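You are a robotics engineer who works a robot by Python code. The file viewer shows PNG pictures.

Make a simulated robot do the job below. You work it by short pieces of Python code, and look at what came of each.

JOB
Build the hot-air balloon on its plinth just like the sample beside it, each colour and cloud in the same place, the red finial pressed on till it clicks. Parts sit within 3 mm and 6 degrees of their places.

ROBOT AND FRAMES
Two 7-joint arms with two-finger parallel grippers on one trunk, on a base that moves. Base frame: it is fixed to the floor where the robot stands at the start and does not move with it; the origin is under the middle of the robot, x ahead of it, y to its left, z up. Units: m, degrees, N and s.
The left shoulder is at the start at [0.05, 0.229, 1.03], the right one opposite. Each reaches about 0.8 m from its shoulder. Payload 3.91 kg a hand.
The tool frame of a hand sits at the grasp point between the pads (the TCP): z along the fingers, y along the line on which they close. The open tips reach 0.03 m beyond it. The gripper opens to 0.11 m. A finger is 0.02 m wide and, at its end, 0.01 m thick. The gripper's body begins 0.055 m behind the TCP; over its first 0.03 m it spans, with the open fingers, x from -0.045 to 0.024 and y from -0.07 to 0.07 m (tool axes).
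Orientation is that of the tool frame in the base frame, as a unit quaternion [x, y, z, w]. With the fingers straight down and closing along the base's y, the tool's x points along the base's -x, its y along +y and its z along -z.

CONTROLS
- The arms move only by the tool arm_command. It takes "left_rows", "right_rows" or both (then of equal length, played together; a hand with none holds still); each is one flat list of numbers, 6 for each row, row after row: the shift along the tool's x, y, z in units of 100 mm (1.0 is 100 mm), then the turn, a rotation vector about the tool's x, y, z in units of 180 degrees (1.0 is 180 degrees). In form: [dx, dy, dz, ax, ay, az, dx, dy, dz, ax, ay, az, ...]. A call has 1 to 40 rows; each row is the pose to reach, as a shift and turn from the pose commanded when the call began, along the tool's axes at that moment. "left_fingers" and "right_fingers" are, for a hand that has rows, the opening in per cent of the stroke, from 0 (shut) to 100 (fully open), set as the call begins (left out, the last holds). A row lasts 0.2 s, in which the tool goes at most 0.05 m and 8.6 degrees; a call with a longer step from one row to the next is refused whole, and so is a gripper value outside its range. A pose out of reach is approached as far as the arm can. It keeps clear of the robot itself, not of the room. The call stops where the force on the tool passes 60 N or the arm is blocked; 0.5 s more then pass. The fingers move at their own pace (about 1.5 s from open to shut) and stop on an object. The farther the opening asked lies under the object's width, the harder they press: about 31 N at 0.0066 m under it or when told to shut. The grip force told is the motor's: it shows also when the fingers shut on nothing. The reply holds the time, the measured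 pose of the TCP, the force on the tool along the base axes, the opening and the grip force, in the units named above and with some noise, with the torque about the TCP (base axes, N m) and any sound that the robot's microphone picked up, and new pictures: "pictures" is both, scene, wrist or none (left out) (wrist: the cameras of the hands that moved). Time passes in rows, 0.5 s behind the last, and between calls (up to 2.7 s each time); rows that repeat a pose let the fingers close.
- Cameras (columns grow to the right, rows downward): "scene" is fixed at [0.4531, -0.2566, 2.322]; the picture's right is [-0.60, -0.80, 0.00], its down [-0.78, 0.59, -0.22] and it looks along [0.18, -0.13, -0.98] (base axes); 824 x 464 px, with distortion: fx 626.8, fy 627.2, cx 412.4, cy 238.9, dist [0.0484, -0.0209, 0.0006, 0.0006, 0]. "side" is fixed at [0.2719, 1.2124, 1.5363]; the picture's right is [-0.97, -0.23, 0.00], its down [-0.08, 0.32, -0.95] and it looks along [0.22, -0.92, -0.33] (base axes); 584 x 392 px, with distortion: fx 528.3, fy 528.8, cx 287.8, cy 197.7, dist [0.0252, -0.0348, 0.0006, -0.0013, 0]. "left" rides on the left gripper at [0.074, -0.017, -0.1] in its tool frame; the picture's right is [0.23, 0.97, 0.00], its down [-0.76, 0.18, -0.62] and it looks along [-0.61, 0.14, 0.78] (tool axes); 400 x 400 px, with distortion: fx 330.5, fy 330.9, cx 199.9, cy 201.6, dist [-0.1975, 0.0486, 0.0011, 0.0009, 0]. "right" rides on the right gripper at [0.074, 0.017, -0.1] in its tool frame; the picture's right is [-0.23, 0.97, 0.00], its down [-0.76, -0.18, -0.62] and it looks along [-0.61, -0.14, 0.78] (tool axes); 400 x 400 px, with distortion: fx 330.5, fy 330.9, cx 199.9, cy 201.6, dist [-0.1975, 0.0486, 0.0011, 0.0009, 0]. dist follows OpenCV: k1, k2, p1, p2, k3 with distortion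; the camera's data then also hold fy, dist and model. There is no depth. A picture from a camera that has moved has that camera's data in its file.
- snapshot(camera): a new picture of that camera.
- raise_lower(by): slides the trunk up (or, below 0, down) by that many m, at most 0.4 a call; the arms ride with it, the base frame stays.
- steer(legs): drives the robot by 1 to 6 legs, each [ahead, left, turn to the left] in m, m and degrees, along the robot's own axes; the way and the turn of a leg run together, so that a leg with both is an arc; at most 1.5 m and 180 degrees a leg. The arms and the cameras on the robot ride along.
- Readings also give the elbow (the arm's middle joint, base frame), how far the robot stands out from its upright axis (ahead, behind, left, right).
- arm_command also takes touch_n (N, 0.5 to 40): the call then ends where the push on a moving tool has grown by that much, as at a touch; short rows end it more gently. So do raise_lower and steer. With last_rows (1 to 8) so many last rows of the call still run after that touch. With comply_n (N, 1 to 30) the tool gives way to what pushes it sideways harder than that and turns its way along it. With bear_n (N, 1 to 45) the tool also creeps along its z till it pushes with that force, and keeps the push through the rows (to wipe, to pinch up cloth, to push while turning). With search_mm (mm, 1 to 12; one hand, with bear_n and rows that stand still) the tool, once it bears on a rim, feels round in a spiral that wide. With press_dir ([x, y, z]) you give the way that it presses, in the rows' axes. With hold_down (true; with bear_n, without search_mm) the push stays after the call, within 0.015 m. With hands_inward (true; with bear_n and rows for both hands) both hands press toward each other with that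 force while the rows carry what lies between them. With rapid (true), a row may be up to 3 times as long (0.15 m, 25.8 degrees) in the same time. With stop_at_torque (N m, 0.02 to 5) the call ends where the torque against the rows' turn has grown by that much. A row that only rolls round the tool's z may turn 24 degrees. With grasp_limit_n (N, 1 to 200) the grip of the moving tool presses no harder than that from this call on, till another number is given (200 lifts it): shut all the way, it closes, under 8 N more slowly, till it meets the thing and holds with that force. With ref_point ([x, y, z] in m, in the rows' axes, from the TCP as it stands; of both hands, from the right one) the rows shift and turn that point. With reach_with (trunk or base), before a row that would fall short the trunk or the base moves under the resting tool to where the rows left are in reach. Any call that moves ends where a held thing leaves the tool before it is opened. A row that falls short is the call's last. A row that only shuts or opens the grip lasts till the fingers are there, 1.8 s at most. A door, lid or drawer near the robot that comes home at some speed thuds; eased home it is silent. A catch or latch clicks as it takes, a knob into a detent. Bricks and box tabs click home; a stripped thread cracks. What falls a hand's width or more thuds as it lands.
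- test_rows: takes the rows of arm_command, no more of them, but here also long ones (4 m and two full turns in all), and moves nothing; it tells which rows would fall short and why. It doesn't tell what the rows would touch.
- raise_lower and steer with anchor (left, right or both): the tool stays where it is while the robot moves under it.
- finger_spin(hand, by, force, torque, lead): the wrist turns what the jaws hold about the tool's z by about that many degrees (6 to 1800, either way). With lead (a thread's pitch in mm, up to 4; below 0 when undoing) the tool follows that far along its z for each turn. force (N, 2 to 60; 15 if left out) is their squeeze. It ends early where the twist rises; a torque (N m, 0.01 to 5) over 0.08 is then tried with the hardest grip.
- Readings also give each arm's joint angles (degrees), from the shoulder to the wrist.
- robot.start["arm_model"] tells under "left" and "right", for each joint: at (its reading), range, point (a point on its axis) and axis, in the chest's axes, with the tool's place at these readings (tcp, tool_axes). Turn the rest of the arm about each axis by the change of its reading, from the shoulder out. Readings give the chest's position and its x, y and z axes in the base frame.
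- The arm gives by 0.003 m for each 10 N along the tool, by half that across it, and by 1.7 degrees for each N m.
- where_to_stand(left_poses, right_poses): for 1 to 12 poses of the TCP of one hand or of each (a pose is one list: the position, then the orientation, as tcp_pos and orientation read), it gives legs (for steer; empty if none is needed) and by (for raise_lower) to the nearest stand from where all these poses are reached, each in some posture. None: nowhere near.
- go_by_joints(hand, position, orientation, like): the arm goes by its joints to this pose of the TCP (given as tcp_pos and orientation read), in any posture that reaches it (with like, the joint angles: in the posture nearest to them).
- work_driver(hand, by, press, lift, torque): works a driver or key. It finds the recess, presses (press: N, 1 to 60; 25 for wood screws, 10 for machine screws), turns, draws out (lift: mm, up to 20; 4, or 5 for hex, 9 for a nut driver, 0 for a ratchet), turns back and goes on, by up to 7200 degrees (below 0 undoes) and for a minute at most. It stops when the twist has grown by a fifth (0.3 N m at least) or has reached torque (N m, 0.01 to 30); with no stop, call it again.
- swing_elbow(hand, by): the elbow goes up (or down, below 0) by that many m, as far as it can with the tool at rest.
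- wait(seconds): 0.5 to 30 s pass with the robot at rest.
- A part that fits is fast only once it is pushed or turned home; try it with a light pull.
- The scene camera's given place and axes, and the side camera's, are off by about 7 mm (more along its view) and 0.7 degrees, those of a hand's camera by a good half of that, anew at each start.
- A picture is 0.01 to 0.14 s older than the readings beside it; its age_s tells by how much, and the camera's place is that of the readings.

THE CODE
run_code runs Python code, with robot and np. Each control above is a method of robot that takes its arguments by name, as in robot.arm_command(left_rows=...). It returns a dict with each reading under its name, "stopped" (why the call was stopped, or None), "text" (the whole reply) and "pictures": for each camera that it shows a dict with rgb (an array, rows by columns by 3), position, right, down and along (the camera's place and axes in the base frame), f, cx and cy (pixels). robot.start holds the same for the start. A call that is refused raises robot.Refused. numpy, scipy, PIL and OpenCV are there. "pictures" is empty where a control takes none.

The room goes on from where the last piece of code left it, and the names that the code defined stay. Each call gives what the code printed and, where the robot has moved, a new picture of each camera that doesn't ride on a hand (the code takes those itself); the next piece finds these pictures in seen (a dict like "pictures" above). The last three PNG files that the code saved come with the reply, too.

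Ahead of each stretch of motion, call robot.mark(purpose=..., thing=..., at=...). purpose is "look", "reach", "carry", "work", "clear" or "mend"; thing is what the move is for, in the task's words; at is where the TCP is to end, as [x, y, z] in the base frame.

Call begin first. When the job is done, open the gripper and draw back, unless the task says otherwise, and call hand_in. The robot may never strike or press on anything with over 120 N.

Request:
begin()

```text
The code runs in /workdir/runs/start0.
clock: 0.0
left_tcp_pos: [0.4794, -0.0236, 1.0474]
left_orientation: [0.0, 1.0, 0.0, 0.0]
left_ft_force: [0.5, -0.6, 0.4]
left_moment: [0.01, 0.0, -0.01]
left_grip_width: 0.11
left_finger_force: 0.0
left_joint angles: [107.7, 2.1, -76.1, 63.2, -80.0, 110.6, -114.9]
left_elbow: [0.3464, 0.2209, 1.1275]
right_tcp_pos: [0.3327, -0.3465, 1.077]
right_orientation: [0.001, 1.0, 0.0, 0.0]
right_ft_force: [-0.4, -0.3, 0.9]
right_moment: [-0.02, -0.03, 0.01]
right_grip_width: 0.1096
right_finger_force: 0.0
right_joint angles: [-5.2, 119.5, 33.2, 108.9, -52.6, 102.5, -146.6]
right_elbow: [0.0814, -0.4935, 1.1892]
trunk travel left (down, up): [-0.25, 0.253]
robot x, y, heading: [-0.0003, 0.0045, 0.2]
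stands out: [0.525, 0.295, 0.295, 0.567]
chest position: [0.0004, 0.0017, 1.0292]
chest axes: [[1.0, 0.0, 0.0], [0.0, 1.0, 0.0], [0.0, 0.0, 1.0]]
at 0 s; pictures: scene, side
```

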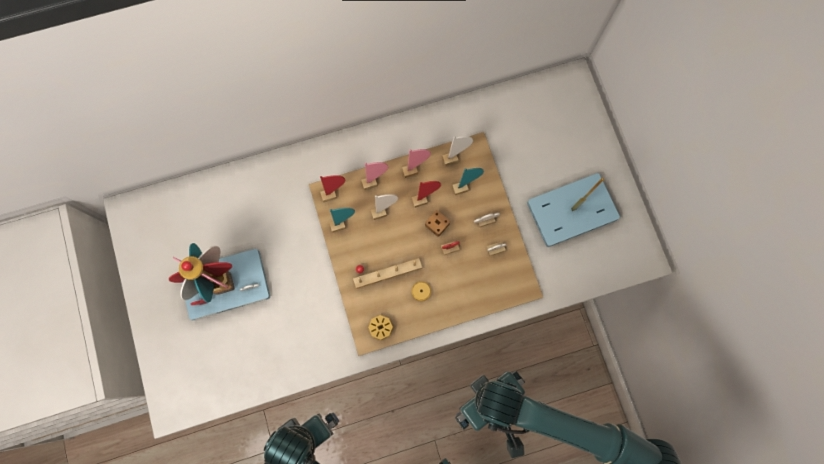

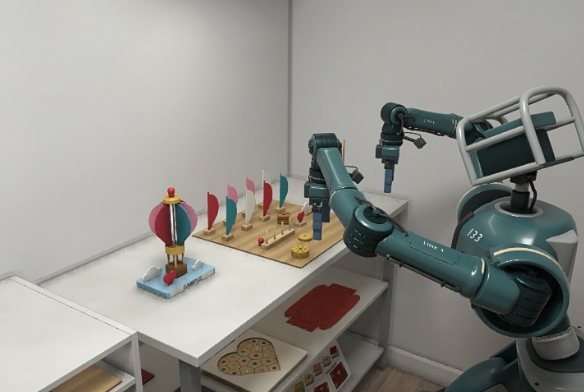

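```python
from PIL import Image
import cv2, json
print(robot.start.keys())
for k,v in robot.start.items():
    if k not in('pictures','text'): print(k, v)
P=robot.start['pictures']
for k,v in P.items():
    print(k,{a:b for a,b in v.items() if a!='rgb'})
def crop(rgb,box,s,name):
    x0,y0,x1,y1=box
    im=Image.fromarray(np.asarray(rgb).astype(np.uint8)).crop(box).resize((int((x1-x0)*s),int((y1-y0)*s)),Image.LANCZOS)
    im.save(name)
crop(P['scene']['rgb'],(290,110,650,370),4,'a.png')
crop(P['scene']['rgb'],(150,220,290,335),8,'b.png')
crop(P['side']['rgb'],(120,140,360,310),6,'c.png')
```

```text
dict_keys(['stopped', 'text', 'clock', 'left_tcp_pos', 'left_orientation', 'left_ft_force', 'left_moment', 'left_grip_width', 'left_finger_force', 'left_joint angles', 'left_elbow', 'right_tcp_pos', 'right_orientation', 'right_ft_force', 'right_moment', 'right_grip_width', 'right_finger_force', 'right_joint angles', 'right_elbow', 'trunk travel left (down, up)', 'robot x, y, heading', 'stands out', 'chest position', 'chest axes', 'pictures', 'arm_model'])
stopped None
clock 0.0
left_tcp_pos [0.4794, -0.0236, 1.0474]
left_orientation [0.0, 1.0, 0.0, 0.0]
left_ft_force [0.5, -0.6, 0.4]
left_moment [0.01, 0.0, -0.01]
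left_grip_width 0.11
left_finger_force 0.0
left_joint angles [107.7, 2.1, -76.1, 63.2, -80.0, 110.6, -114.9]
left_elbow [0.3464, 0.2209, 1.1275]
right_tcp_pos [0.3327, -0.3465, 1.077]
right_orientation [0.001, 1.0, 0.0, 0.0]
right_ft_force [-0.4, -0.3, 0.9]
right_moment [-0.02, -0.03, 0.01]
right_grip_width 0.1096
right_finger_force 0.0
right_joint angles [-5.2, 119.5, 33.2, 108.9, -52.6, 102.5, -146.6]
right_elbow [0.0814, -0.4935, 1.1892]
trunk travel left (down, up) [-0.25, 0.253]
robot x, y, heading [-0.0003, 0.0045, 0.2]
stands out [0.525, 0.295, 0.295, 0.567]
chest position [0.0004, 0.0017, 1.0292]
chest axes [[1.0, 0.0, 0.0], [0.0, 1.0, 0.0], [0.0, 0.0, 1.0]]
arm_model {'left': {'at': [107.7, 2.09, -76.07, 63.18, -79.98, 110.57, -114.9], 'range': [[-66.0, 170.0], [-23.0, 147.0], [-147.0, 147.0], [2.0, 144.0], [-164.0, 164.0], [-115.0, 115.0], [-172.0, 172.0]], 'point': [[0.05, 0.1646, 0.0], [0.05, 0.229, 0.0], [0.1385, 0.2324, 0.0283], [0.3443, 0.2209, 0.099], [0.3995, 0.1488, 0.136], [0.48, -0.0245, 0.2076], [0.48, -0.0245, 0.1526]], 'axis': [[0.0, -1.0, 0.0], [-0.304, 0.0, 0.9527], [-0.952, -0.0364, -0.3038], [0.3034, -0.2406, -0.922], [-0.3943, 0.8492, -0.3513], [0.907, 0.4211, -0.0001], [0.0001, 0.0, 1.0]], 'slides': [False, False, False, False, False, False, False], 'tcp': [0.48, -0.0245, 0.0176], 'tool_axes': [[-1.0, 0.0, 0.0001], [0.0, 1.0, 0.0], [-0.0001, 0.0, -1.0]]}, 'right': {'at': [-5.22, 119.53, 33.16, 108.9, -52.59, 102.55, -146.56], 'range': [[-66.0, 170.0], [-23.0, 147.0], [-147.0, 147.0], [2.0, 144.0], [-164.0, 164.0], [-115.0, 115.0], [-172.0, 172.0]], 'point': [[0.05, -0.1646, 0.0], [0.05, -0.229, 0.0], [0.0542, -0.3099, 0.0457], [0.0814, -0.4933, 0.1601], [0.1662, -0.4565, 0.1929], [0.3325, -0.347, 0.2372], [0.3325, -0.347, 0.1822]], 'axis': [[0.0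, -1.0, 0.0], [-0.9959, 0.0, 0.0909], [0.0448, -0.8701, 0.4909], [-0.4785, 0.4127, 0.7751], [0.8151, 0.5369, 0.2173], [-0.55, 0.8351, -0.0003], [0.0003, -0.0002, -1.0]], 'slides': [False, False, False, False, False, False, False], 'tcp': [0.3326, -0.347, 0.0472], 'tool_axes': [[-1.0, 0.0013, -0.0003], [0.0013, 1.0, -0.0002], [0.0003, -0.0002, -1.0]]}}
scene {'position': array([ 0.4531, -0.2566,  2.322 ]), 'right': array([-0.6019, -0.7986,  0.    ]), 'down': array([-0.7788,  0.587 , -0.2212]), 'along': array([ 0.1766, -0.1331, -0.9752]), 'f': 626.8, 'cx': 412.4, 'cy': 238.9, 'fy': 627.2, 'dist': array([ 0.0484, -0.0209,  0.0006,  0.0006,  0.    ]), 'model': 'radial', 'age_s': 0.045}
right {'position': array([ 0.2574, -0.3286,  1.1779]), 'right': array([2.297e-01, 9.732e-01, 2.000e-04]), 'down': array([ 0.7613, -0.1799,  0.6229]), 'along': array([ 0.6063, -0.1429, -0.7823]), 'f': 330.5, 'cx': 199.9, 'cy': 201.6, 'fy': 330.9, 'dist': array([-0.1975,  0.0486,  0.0011,  0.0009,  0.    ]), 'model': 'radial', 'age_s': 0.046}
left {'position': array([ 0.4069, -0.0434,  1.1471]), 'right': array([-2.278e-01,  9.737e-01, -4.000e-04]), 'down': array([0.7616, 0.1784, 0.623 ]), 'along': array([ 0.6067,  0.1416, -0.7822]), 'f': 330.5, 'cx': 199.9, 'cy': 201.6, 'fy': 330.9, 'dist': array([-0.1975,  0.0486,  0.0011,  0.0009,  0.    ]), 'model': 'radial', 'age_s': 0.044}
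side {'position': array([0.2719, 1.2124, 1.5363]), 'right': array([-0.9727, -0.2321,  0.    ]), 'down': array([-0.0756,  0.3169, -0.9454]), 'along': array([ 0.2195, -0.9196, -0.3258]), 'f': 528.3, 'cx': 287.8, 'cy': 197.7, 'fy': 528.8, 'dist': array([ 0.0252, -0.0348,  0.0006, -0.0013,  0.    ]), 'model': 'radial', 'age_s': 0.039}
at 0 s; pictures: a.png, b.png, c.png
```

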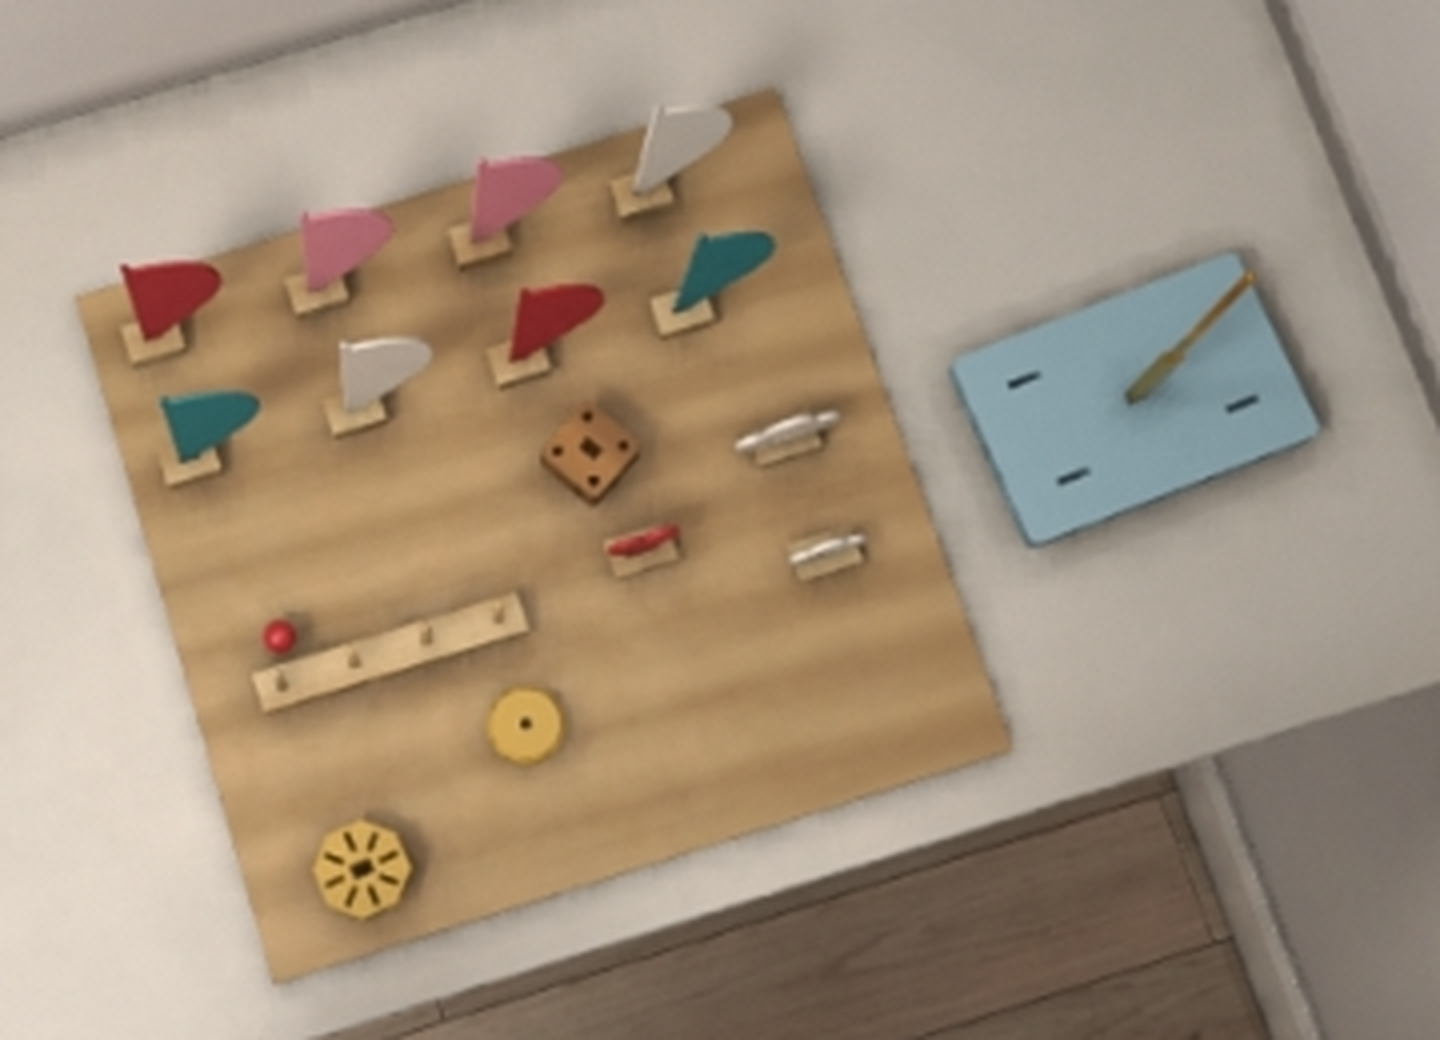

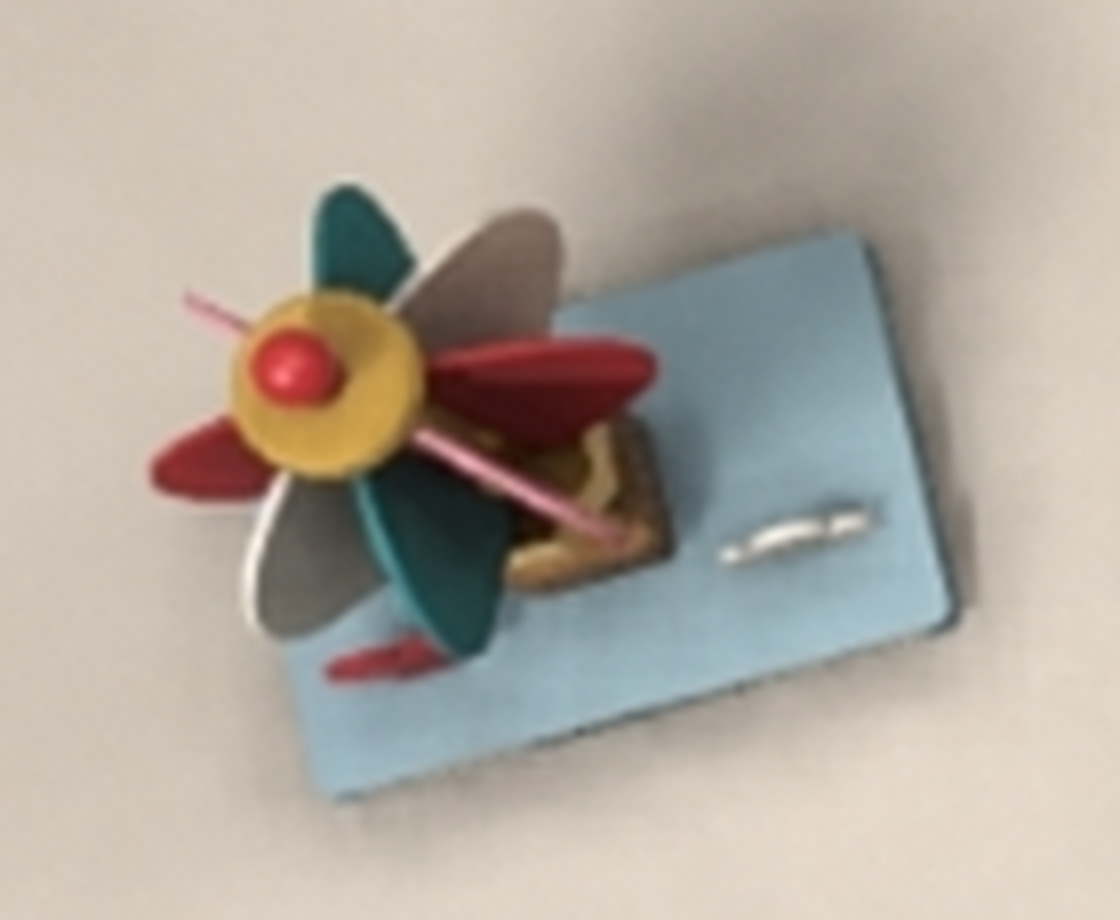

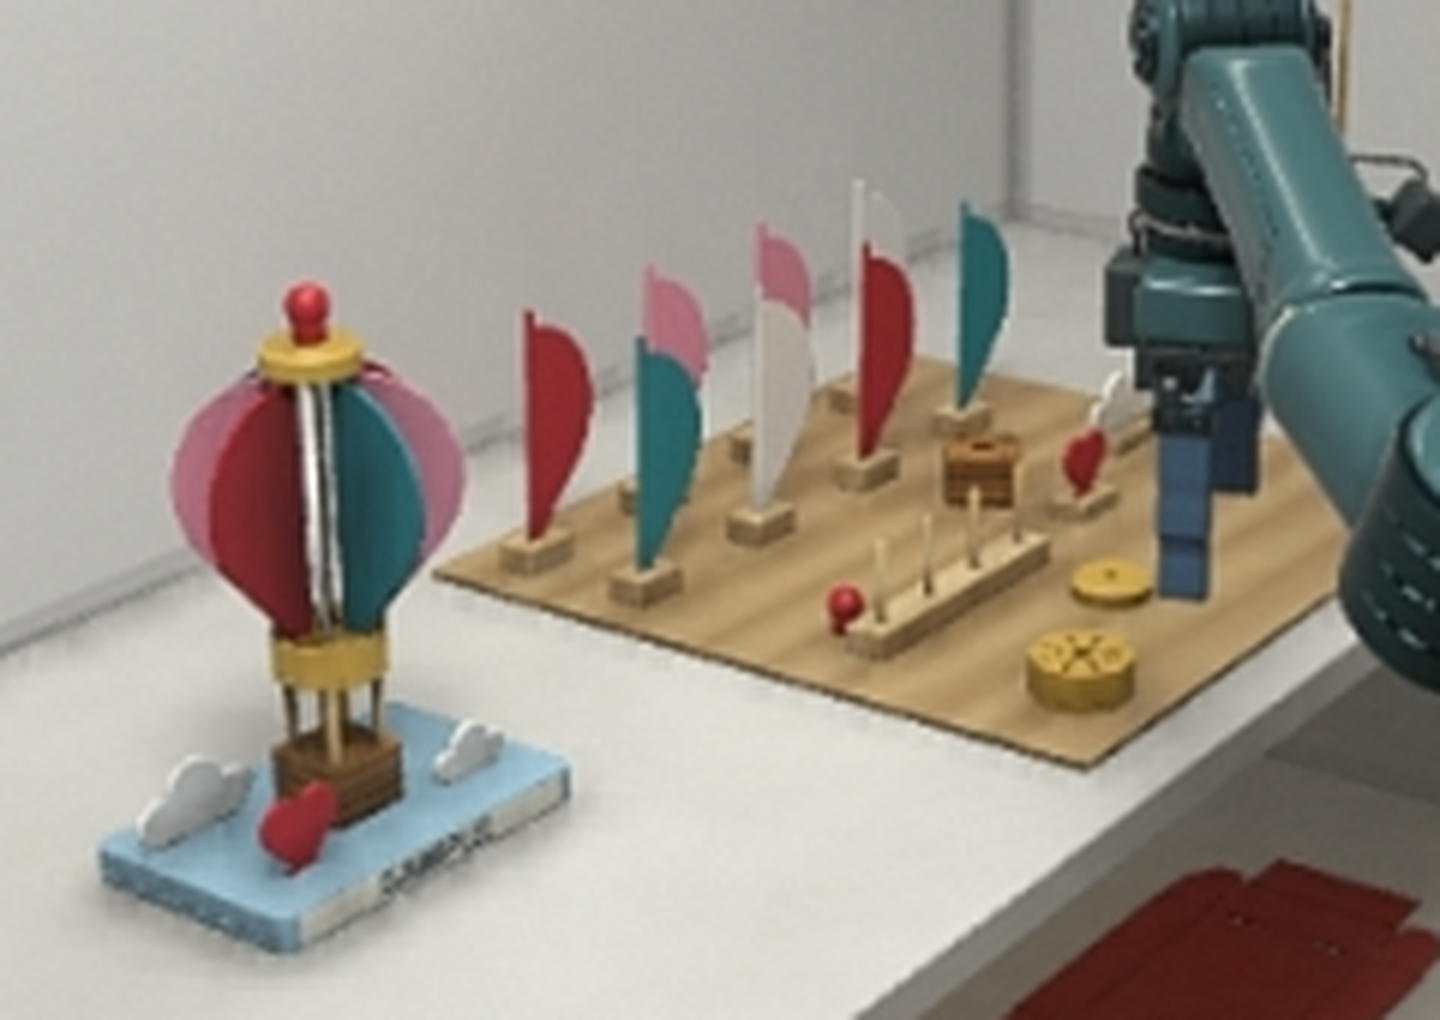

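```python
crop(P['left']['rgb'],(0,0,400,400),3,'a.png')
crop(P['right']['rgb'],(0,0,400,400),3,'b.png')
crop(P['side']['rgb'],(0,0,584,392),2.5,'c.png')
```

```text
at 0 s; pictures: a.png, b.png, c.png
```

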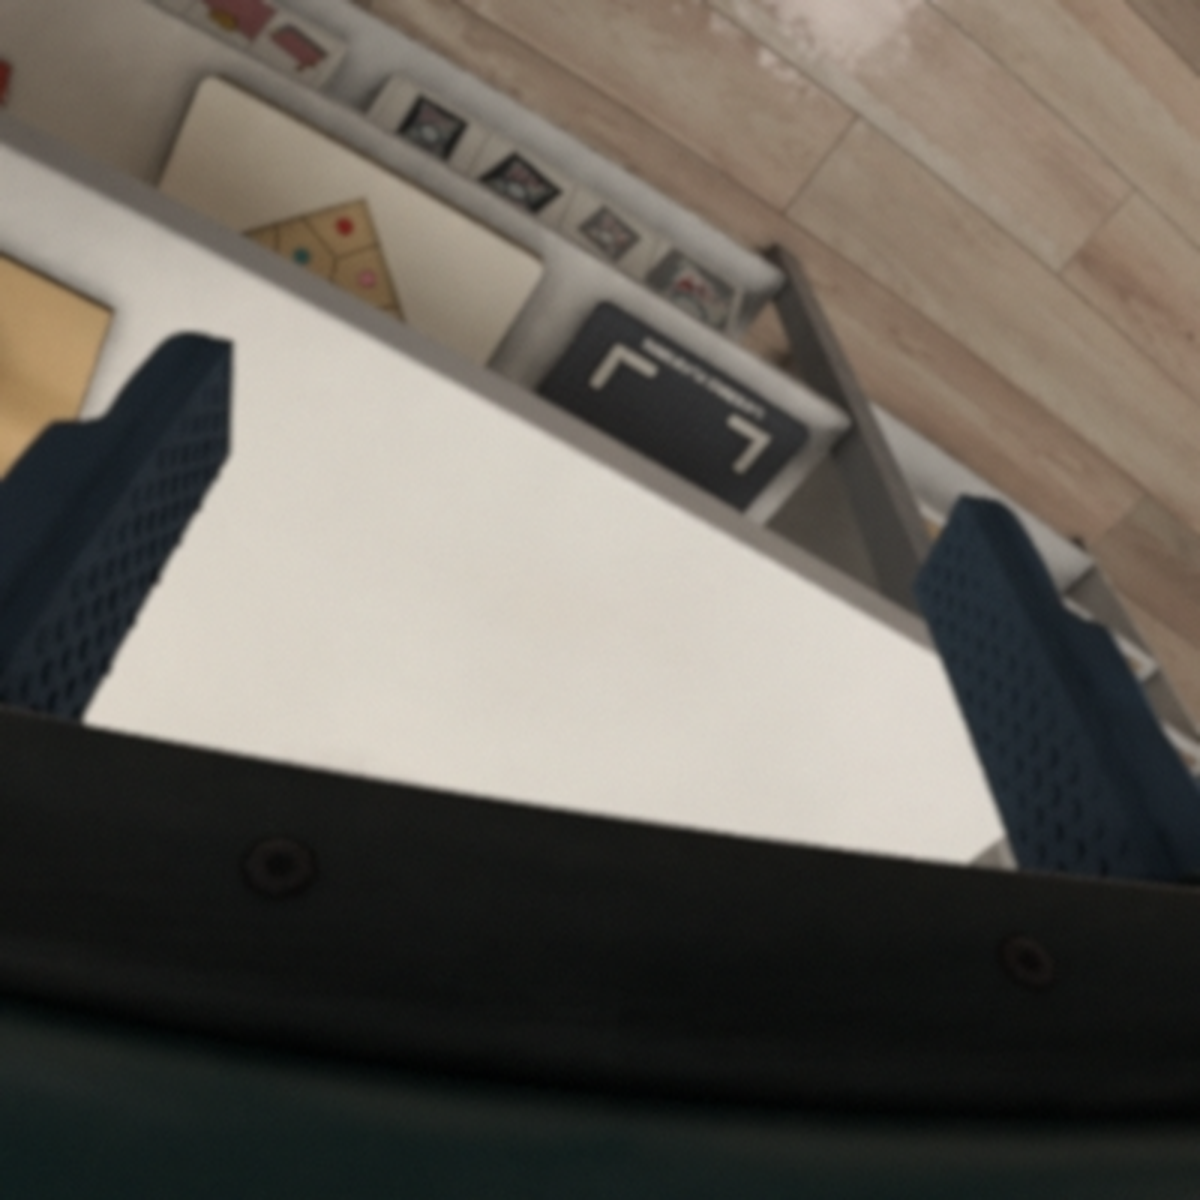

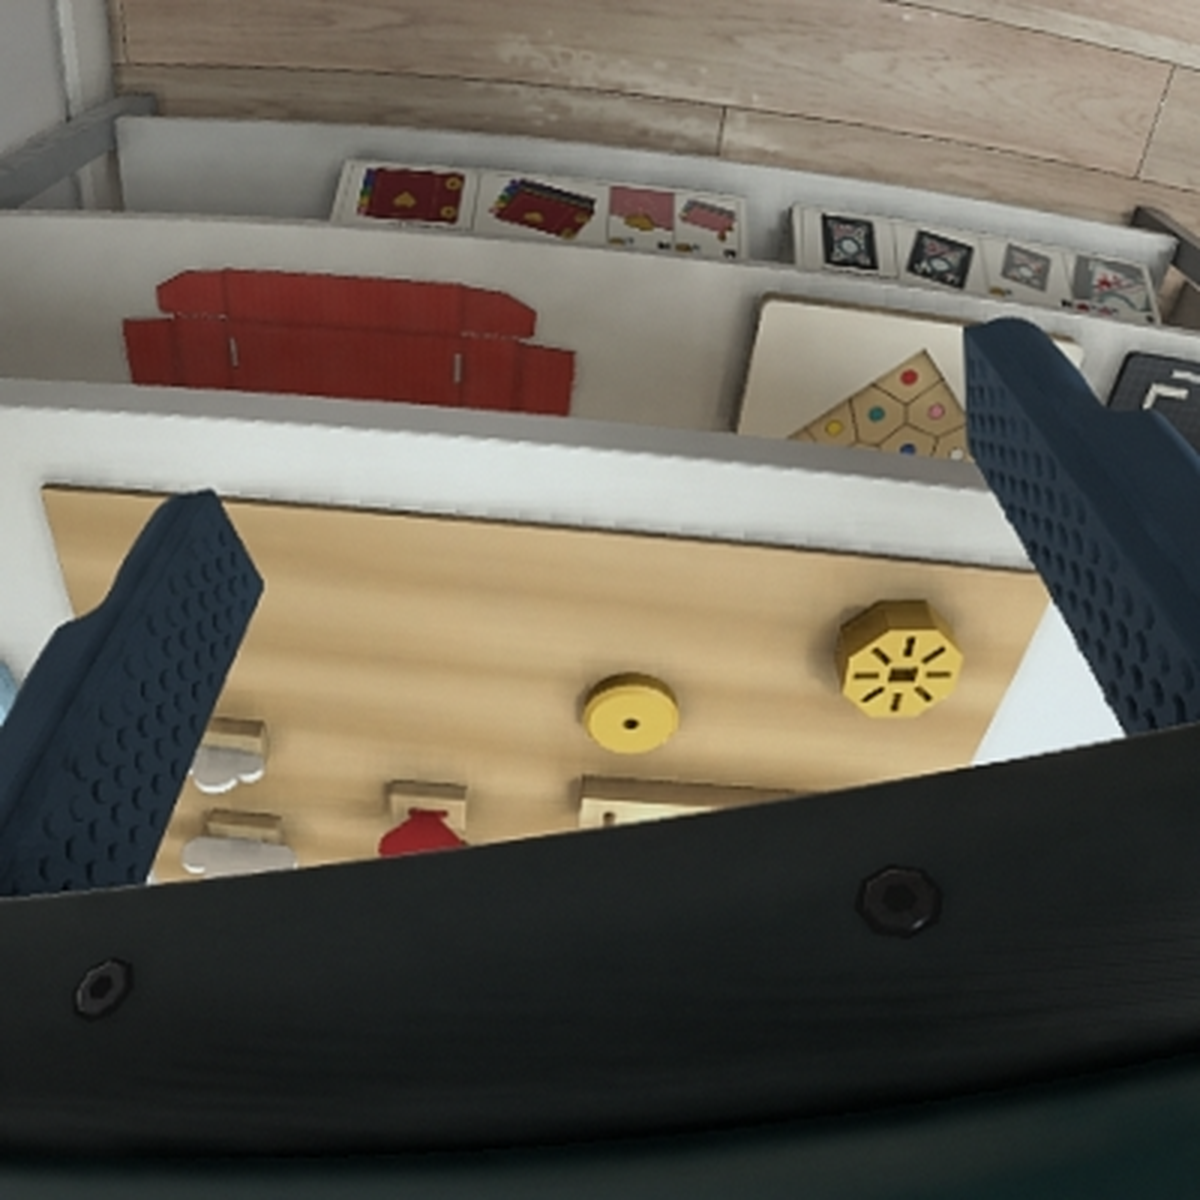

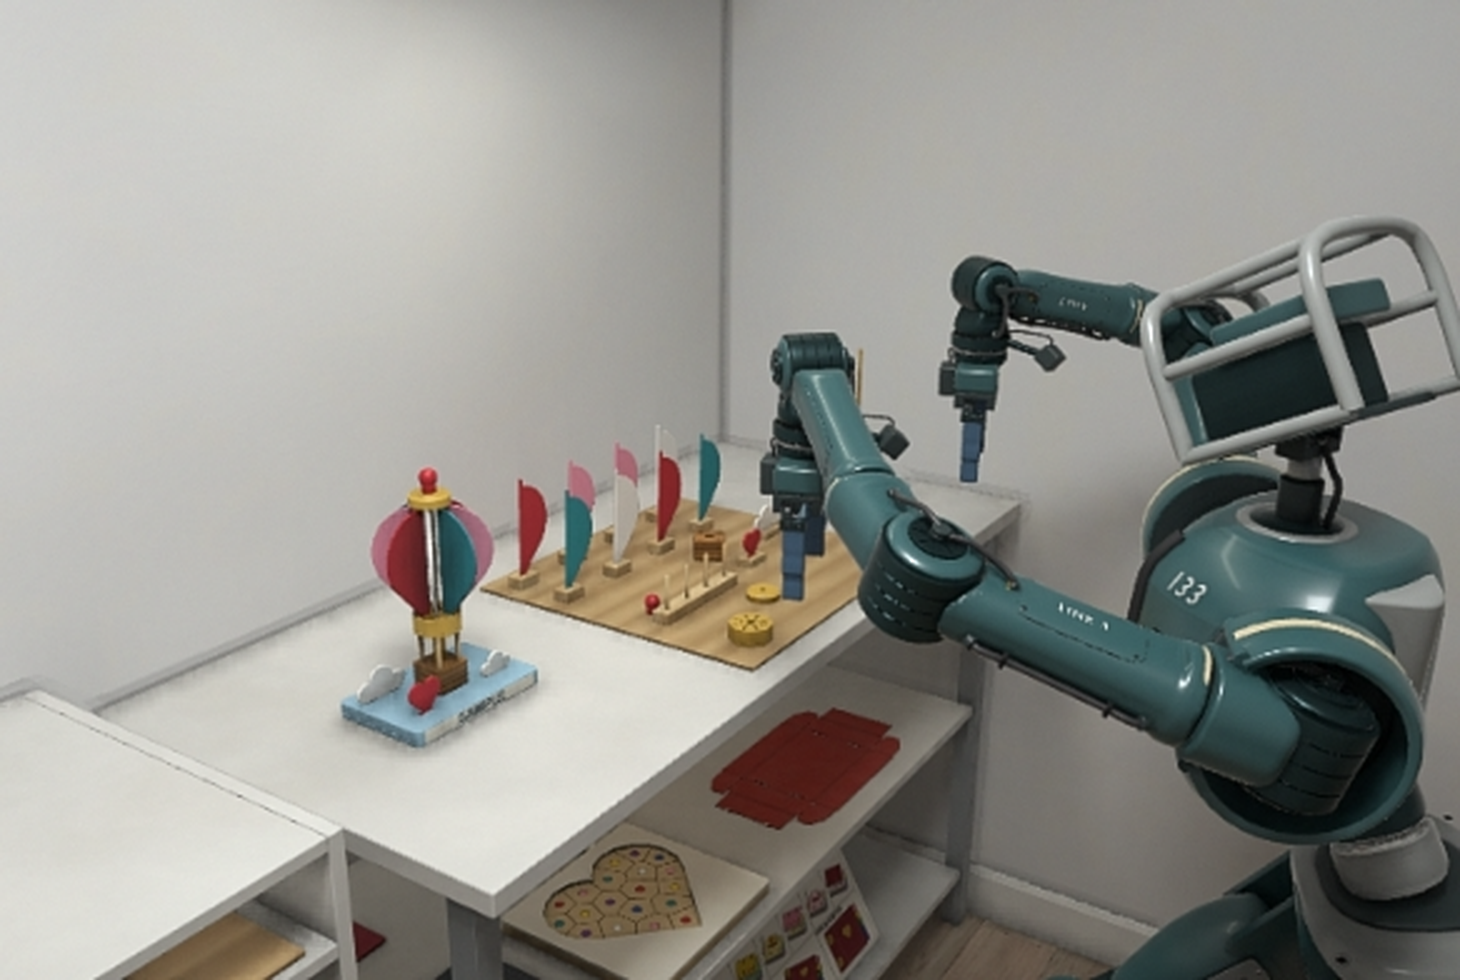

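```python
from scipy.spatial.transform import Rotation as Rot
from scipy.optimize import least_squares
def Kof(c): return np.array([[c['f'],0,c['cx']],[0,c['fy'],c['cy']],[0,0,1.]])
def Rof(c):
    R=np.array([c['right'],c['down'],c['along']],float)
    u,s,vt=np.linalg.svd(R); return u@vt
def ray(c,uv):
    p=cv2.undistortPointsIter(np.array(uv,float).reshape(-1,1,2),Kof(c),np.array(c['dist'],float),None,None,(3,50,1e-10)).reshape(-1,2)
    d=np.c_[p,np.ones(len(p))]@Rof(c)
    d/=np.linalg.norm(d,axis=1,keepdims=True)
    return d[0] if np.ndim(uv)==1 else d
def proj(c,X):
    X=np.array(X,float); Y=(X.reshape(-1,3)-c['position'])@Rof(c).T
    p,_=cv2.projectPoints(Y,np.zeros(3),np.zeros(3),Kof(c),np.array(c['dist'],float))
    p=p.reshape(-1,2)
    return p[0] if X.ndim==1 else p
def onz(c,uv,z):
    d=ray(c,uv); o=np.array(c['position'])
    if d.ndim==1: return o+d*(z-o[2])/d[2]
    return o+d*((z-o[2])/d[:,2])[:,None]
def tri(obs):
    A=np.zeros((3,3));b=np.zeros(3)
    for c,uv in obs:
        d=ray(c,uv);M=np.eye(3)-np.outer(d,d);A+=M;b+=M@c['position']
    X=np.linalg.solve(A,b)
    return X,[np.round(proj(c,X)-uv,1) for c,uv in obs]
np.set_printoptions(precision=4,suppress=True,linewidth=150)
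S=P['scene'];D=P['side'];Rr=P['right']
sa=lambda x,y:np.array([290+x/4-.5,110+y/4-.5])
sb=lambda x,y:np.array([150+x/8-.5,220+y/8-.5])
dc=lambda x,y:np.array([120+x/6-.5,140+y/6-.5])
r3=lambda x,y:np.array([x/3-.5,y/3-.5])
pts={'board FL':[(S,sa(275,984)),(D,dc(1086,768))],
'board BL':[(S,sa(76,297)),(D,dc(432,573))],
'board FR':[(S,sa(1011,747)),(Rr,r3(42,487))],
'ring':[(S,sa(361,868)),(D,dc(1081,653)),(Rr,r3(902,675))],
'ringSR':[(S,sa(361,868)),(Rr,r3(902,675))],
'cap':[(S,sa(525,723)),(D,dc(1111,576)),(Rr,r3(631,723))],
'finial':[(S,sa(280,636)),(D,dc(845,603))],
'basket':[(S,sa(590,448)),(D,dc(982,444))],
'red top':[(S,sa(125,266)),(D,dc(528,311))],
'teal top':[(S,sa(165,398)),(D,dc(640,337))],
'teal2 top':[(S,sa(703,235)),(D,dc(964,201))],
'sample finial':[(S,sb(296,367)),(D,dc(307,303))],
'sample FL':[(S,sb(325,800)),(D,dc(290,918))],
'sample FR':[(S,sb(953,620)),(D,dc(572,762))],
'mast top':[(S,sa(1250,277)),(D,np.array([861/2.5-.5,348/2.5-.5]))],
}
for k,o in pts.items(): print(k,*tri(o))
```

```text
board FL [ 0.5725 -0.1915  0.8204] [array([1.5, 1.4]), array([-1.6, -0.2])]
board BL [ 0.9876 -0.3401  0.8249] [array([1.7, 1.3]), array([-1.5, -0.4])]
board FR [ 0.4206 -0.6329  0.8035] [array([2.1, 0.5]), array([3.3, 1.5])]
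ring [ 0.5915 -0.2676  0.8455] [array([0.8, 3.4]), array([-1.4,  0.4]), array([-2.9,  3.1])]
ringSR [ 0.5988 -0.266   0.8343] [array([-1.4,  1.7]), array([-3.3,  1.3])]
cap [ 0.6032 -0.3981  0.8335] [array([1.1, 2.8]), array([-1.6,  0.5]), array([-2. ,  2.4])]
finial [ 0.7342 -0.3148  0.8419] [array([1.6, 1.5]), array([-1.6, -0.3])]
basket [ 0.7112 -0.5308  0.8571] [array([1.8, 1.7]), array([-1.6, -0.2])]
red top [ 0.9304 -0.3639  0.9794] [array([1.8, 1.5]), array([-1.5, -0.4])]
teal top [ 0.8547 -0.3373  0.9786] [array([1.8, 1.5]), array([-1.5, -0.4])]
teal2 top [ 0.7486 -0.6343  0.9783] [array([2.1, 1.9]), array([-1.7, -0.3])]
sample finial [ 0.899  -0.0358  1.0911] [array([1.7, 1.1]), array([-1.4, -0.5])]
sample FL [0.8762 0.0717 0.8405] [array([1.5, 1.1]), array([-1.6, -0.4])]
sample FR [ 0.8102 -0.1031  0.8395] [array([1.3, 1. ]), array([-1.3, -0.3])]
mast top [ 0.5371 -0.8166  1.0799] [array([2.5, 2.3]), array([-1.8, -0.1])]
at 0 s; pictures: none, as the robot has not moved
```

```python
def snap(cam,n=1):
    acc=None
    for i in range(n):
        r=robot.snapshot(camera=cam)
        c=r['pictures'][cam] if 'pictures' in r else r
        a=np.asarray(c['rgb'],np.float32)
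        acc=a if acc is None else acc+a
    c=dict(c); c['rgb']=acc/n
    return c,r
S0,r=snap('scene',6)
print(r.keys()); print(r['text'])
D0,_=snap('side',6)
def crop(rgb,box,s,name=None,gamma=1.0):
    x0,y0,x1,y1=box
    a=np.asarray(rgb,np.float32)
    M=np.array([[1/s,0,x0-.5+.5/s],[0,1/s,y0-.5+.5/s]])
    o=cv2.warpAffine(a,M,(int((x1-x0)*s),int((y1-y0)*s)),flags=cv2.INTER_CUBIC|cv2.WARP_INVERSE_MAP)
    o=(np.clip(o/255,0,1)**gamma*255).astype(np.uint8)
    if name: Image.fromarray(o).save(name)
    return o
ang=np.radians(-19.7); U=np.array([np.cos(ang),np.sin(ang),0]); V=np.array([-np.sin(ang),np.cos(ang),0]); Z=np.array([0,0,1.])
TB=np.array([U,V,Z]).T
def ortho(c,z,u0,u1,v0,v1,res):
    us=np.arange(u1,u0,-res); vs=np.arange(v1,v0,-res)
    uu,vv=np.meshgrid(us,vs,indexing='ij')
    X=np.stack([uu,vv,np.full_like(uu,z)],-1).reshape(-1,3)@TB.T
    p=proj(c,X).reshape(len(us),len(vs),2).astype(np.float32)
    return np.clip(cv2.remap(np.asarray(c['rgb'],np.float32),p[...,0],p[...,1],cv2.INTER_CUBIC),0,255).astype(np.uint8)
o=ortho(S0,0.82,0.3,1.25,-0.95,0.55,0.001)
for u in np.arange(0.3,1.25,0.1):
    y=int(round((1.25-u)*1000)); cv2.line(o,(0,y),(o.shape[1],y),(0,0,255),1); cv2.putText(o,'%.1f'%u,(2,y-2),0,0.5,(0,0,255))
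for v in np.arange(-0.9,0.55,0.1):
    x=int(round((0.55-v)*1000)); cv2.line(o,(x,0),(x,o.shape[0]),(0,0,255),1); cv2.putText(o,'%.1f'%v,(x+2,12),0,0.5,(0,0,255))
Image.fromarray(o).save('a.png')
crop(D0['rgb'],(130,180,225,305),10,'b.png',0.8)
crop(D0['rgb'],(290,90,440,250),8,'c.png',0.7)
```

```text
dict_keys(['stopped', 'text', 'taken', 'pictures'])
taken
at 0 s; pictures: a.png, b.png, c.png
```

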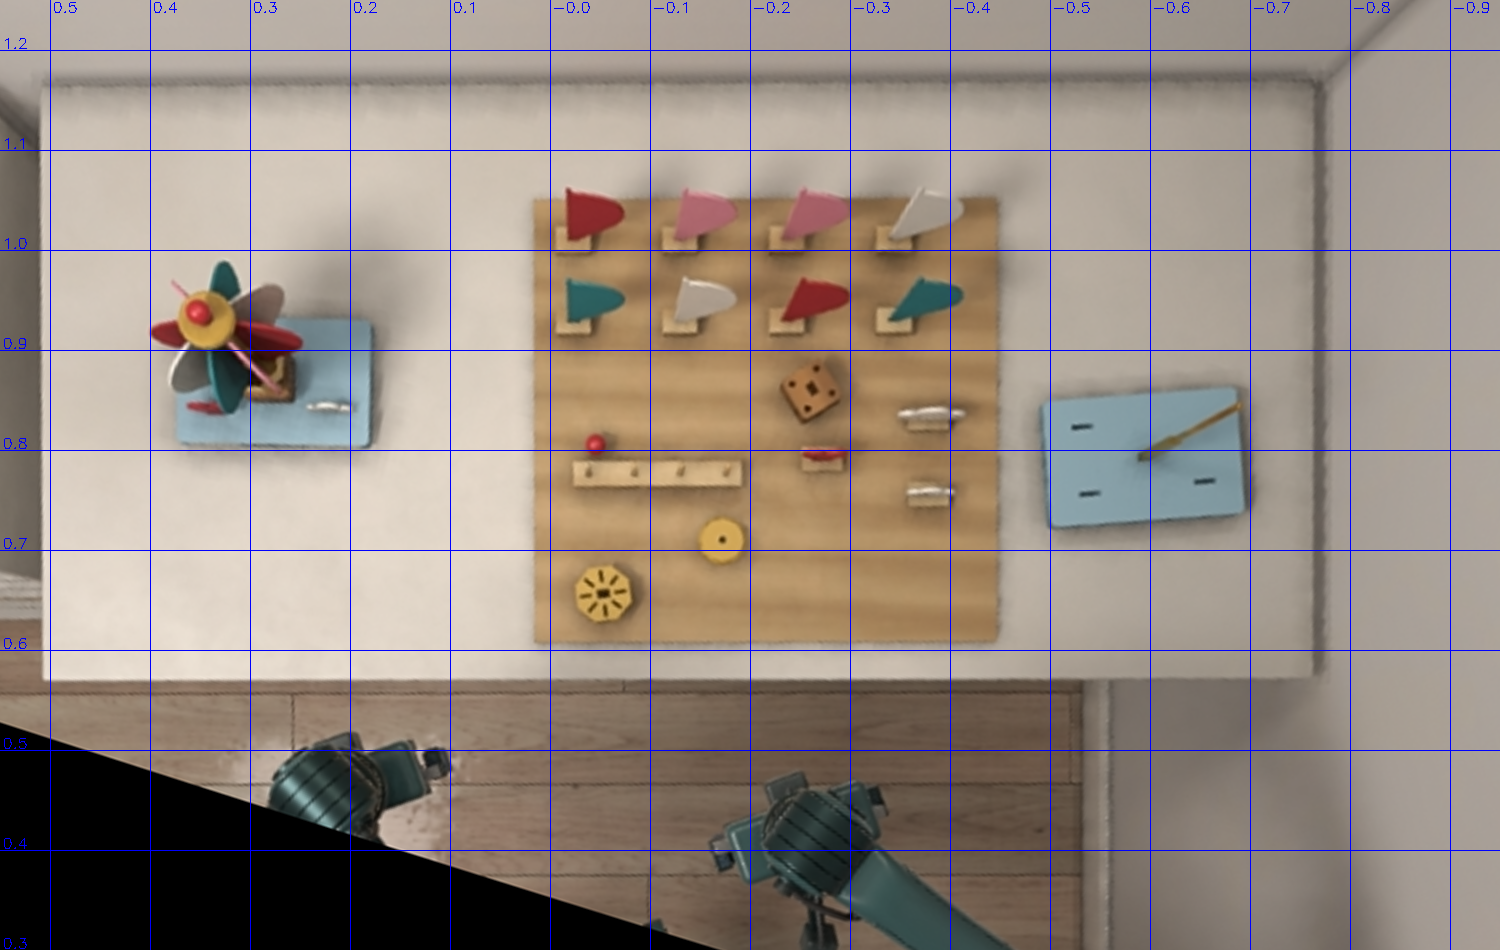

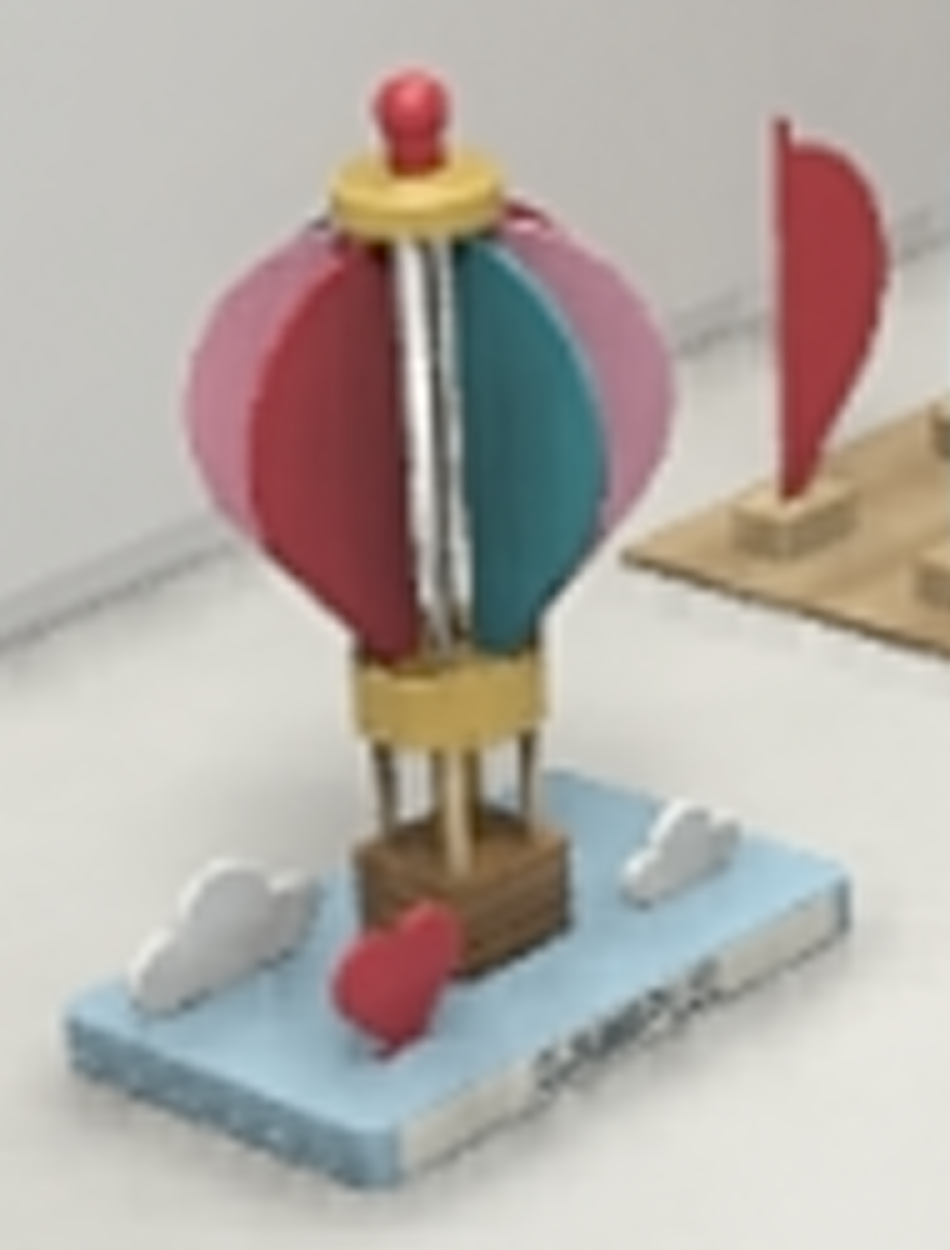

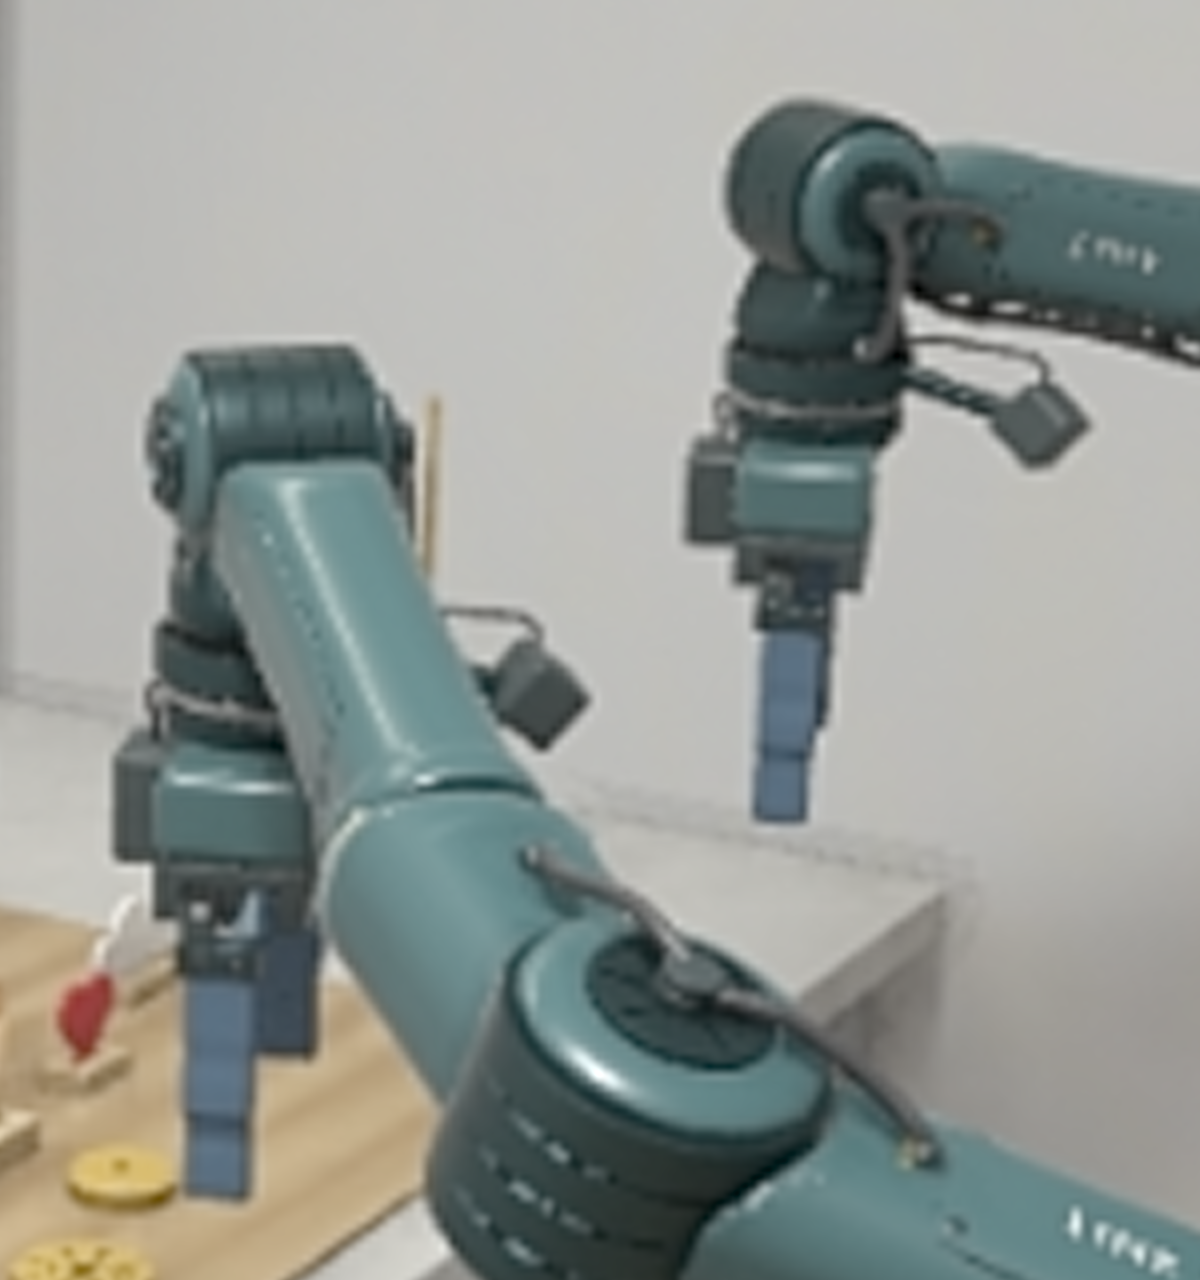

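```python
for i in range(4):
    c,_=snap('right'); print(c['position'],c['right'],c['along'],c['age_s'])
R0,_=snap('right',6)
AM=robot.start['arm_model']
def fk(q,hand='right',full=False):
    m=AM[hand]; R=np.eye(3); t=np.zeros(3); pts=[];axs=[]
    for i in range(7):
        a=np.array(m['axis'][i]);a=a/np.linalg.norm(a);p=np.array(m['point'][i])
        pts.append(R@p+t);axs.append(R@a)
        Ri=Rot.from_rotvec(a*np.radians(q[i]-m['at'][i])).as_matrix()
        t=R@(p-Ri@p)+t; R=R@Ri
    T=R@np.array(m['tcp'])+t; Rt=R@np.array(m['tool_axes']).T
    return (T,Rt,np.array(pts),np.array(axs)) if full else (T,Rt)
print(fk([0,0,0,0,0,0,0],full=True))
print(fk([0,0,0,90,0,0,0],full=True))
crop(D0['rgb'],(400,250,584,392),7,'a.png',0.6)
crop(S0['rgb'],(240,350,700,464),3,'b.png',0.7)
crop(R0['rgb'],(40,180,340,310),5,'c.png',1)
```

```text
[ 0.2574 -0.3286  1.1779] [0.2297 0.9732 0.0002] [ 0.6063 -0.1429 -0.7823] 0.046
[ 0.2574 -0.3286  1.1779] [0.2297 0.9732 0.0002] [ 0.6063 -0.1429 -0.7823] 0.046
[ 0.2574 -0.3286  1.1779] [0.2297 0.9732 0.0002] [ 0.6063 -0.1429 -0.7823] 0.046
[ 0.2574 -0.3286  1.1779] [0.2297 0.9732 0.0002] [ 0.6063 -0.1429 -0.7823] 0.046
(array([ 0.05  , -0.2291, -0.8   ]), array([[-1.    ,  0.0001,  0.    ],
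       [ 0.0001,  1.    , -0.    ],
       [-0.    , -0.    , -1.    ]]), array([[ 0.05  , -0.1646,  0.    ],
       [ 0.05  , -0.229 ,  0.    ],
       [ 0.05  , -0.2291, -0.093 ],
       [ 0.07  , -0.229 , -0.31  ],
       [ 0.0499, -0.2291, -0.406 ],
       [ 0.05  , -0.2291, -0.61  ],
       [ 0.05  , -0.2291, -0.665 ]]), array([[ 0.    , -1.    ,  0.    ],
       [-1.    ,  0.    , -0.0001],
       [ 0.0001, -0.0001, -1.    ],
       [ 0.    , -1.    ,  0.0001],
       [ 0.0001, -0.0001, -1.    ],
       [-0.0001, -1.    ,  0.0001],
       [ 0.    , -0.    , -1.    ]]))
(array([ 0.56  , -0.229 , -0.3299]), array([[ 0.    , -0.0001,  1.    ],
       [ 0.0001,  1.    ,  0.0001],
       [-1.    ,  0.0001,  0.    ]]), array([[ 0.05  , -0.1646,  0.    ],
       [ 0.05  , -0.229 ,  0.    ],
       [ 0.05  , -0.2291, -0.093 ],
       [ 0.07  , -0.229 , -0.31  ],
       [ 0.166 , -0.2291, -0.33  ],
       [ 0.37  , -0.229 , -0.33  ],
       [ 0.425 , -0.229 , -0.3299]]), array([[ 0.    , -1.    ,  0.    ],
       [-1.    ,  0.    , -0.0001],
       [ 0.0001, -0.0001, -1.    ],
       [ 0.    , -1.    ,  0.0001],
       [ 1.    ,  0.    ,  0.0001],
       [ 0.    , -1.    , -0.    ],
       [ 1.    ,  0.0001,  0.    ]]))
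at 0 s; pictures: a.png, b.png, c.png
```

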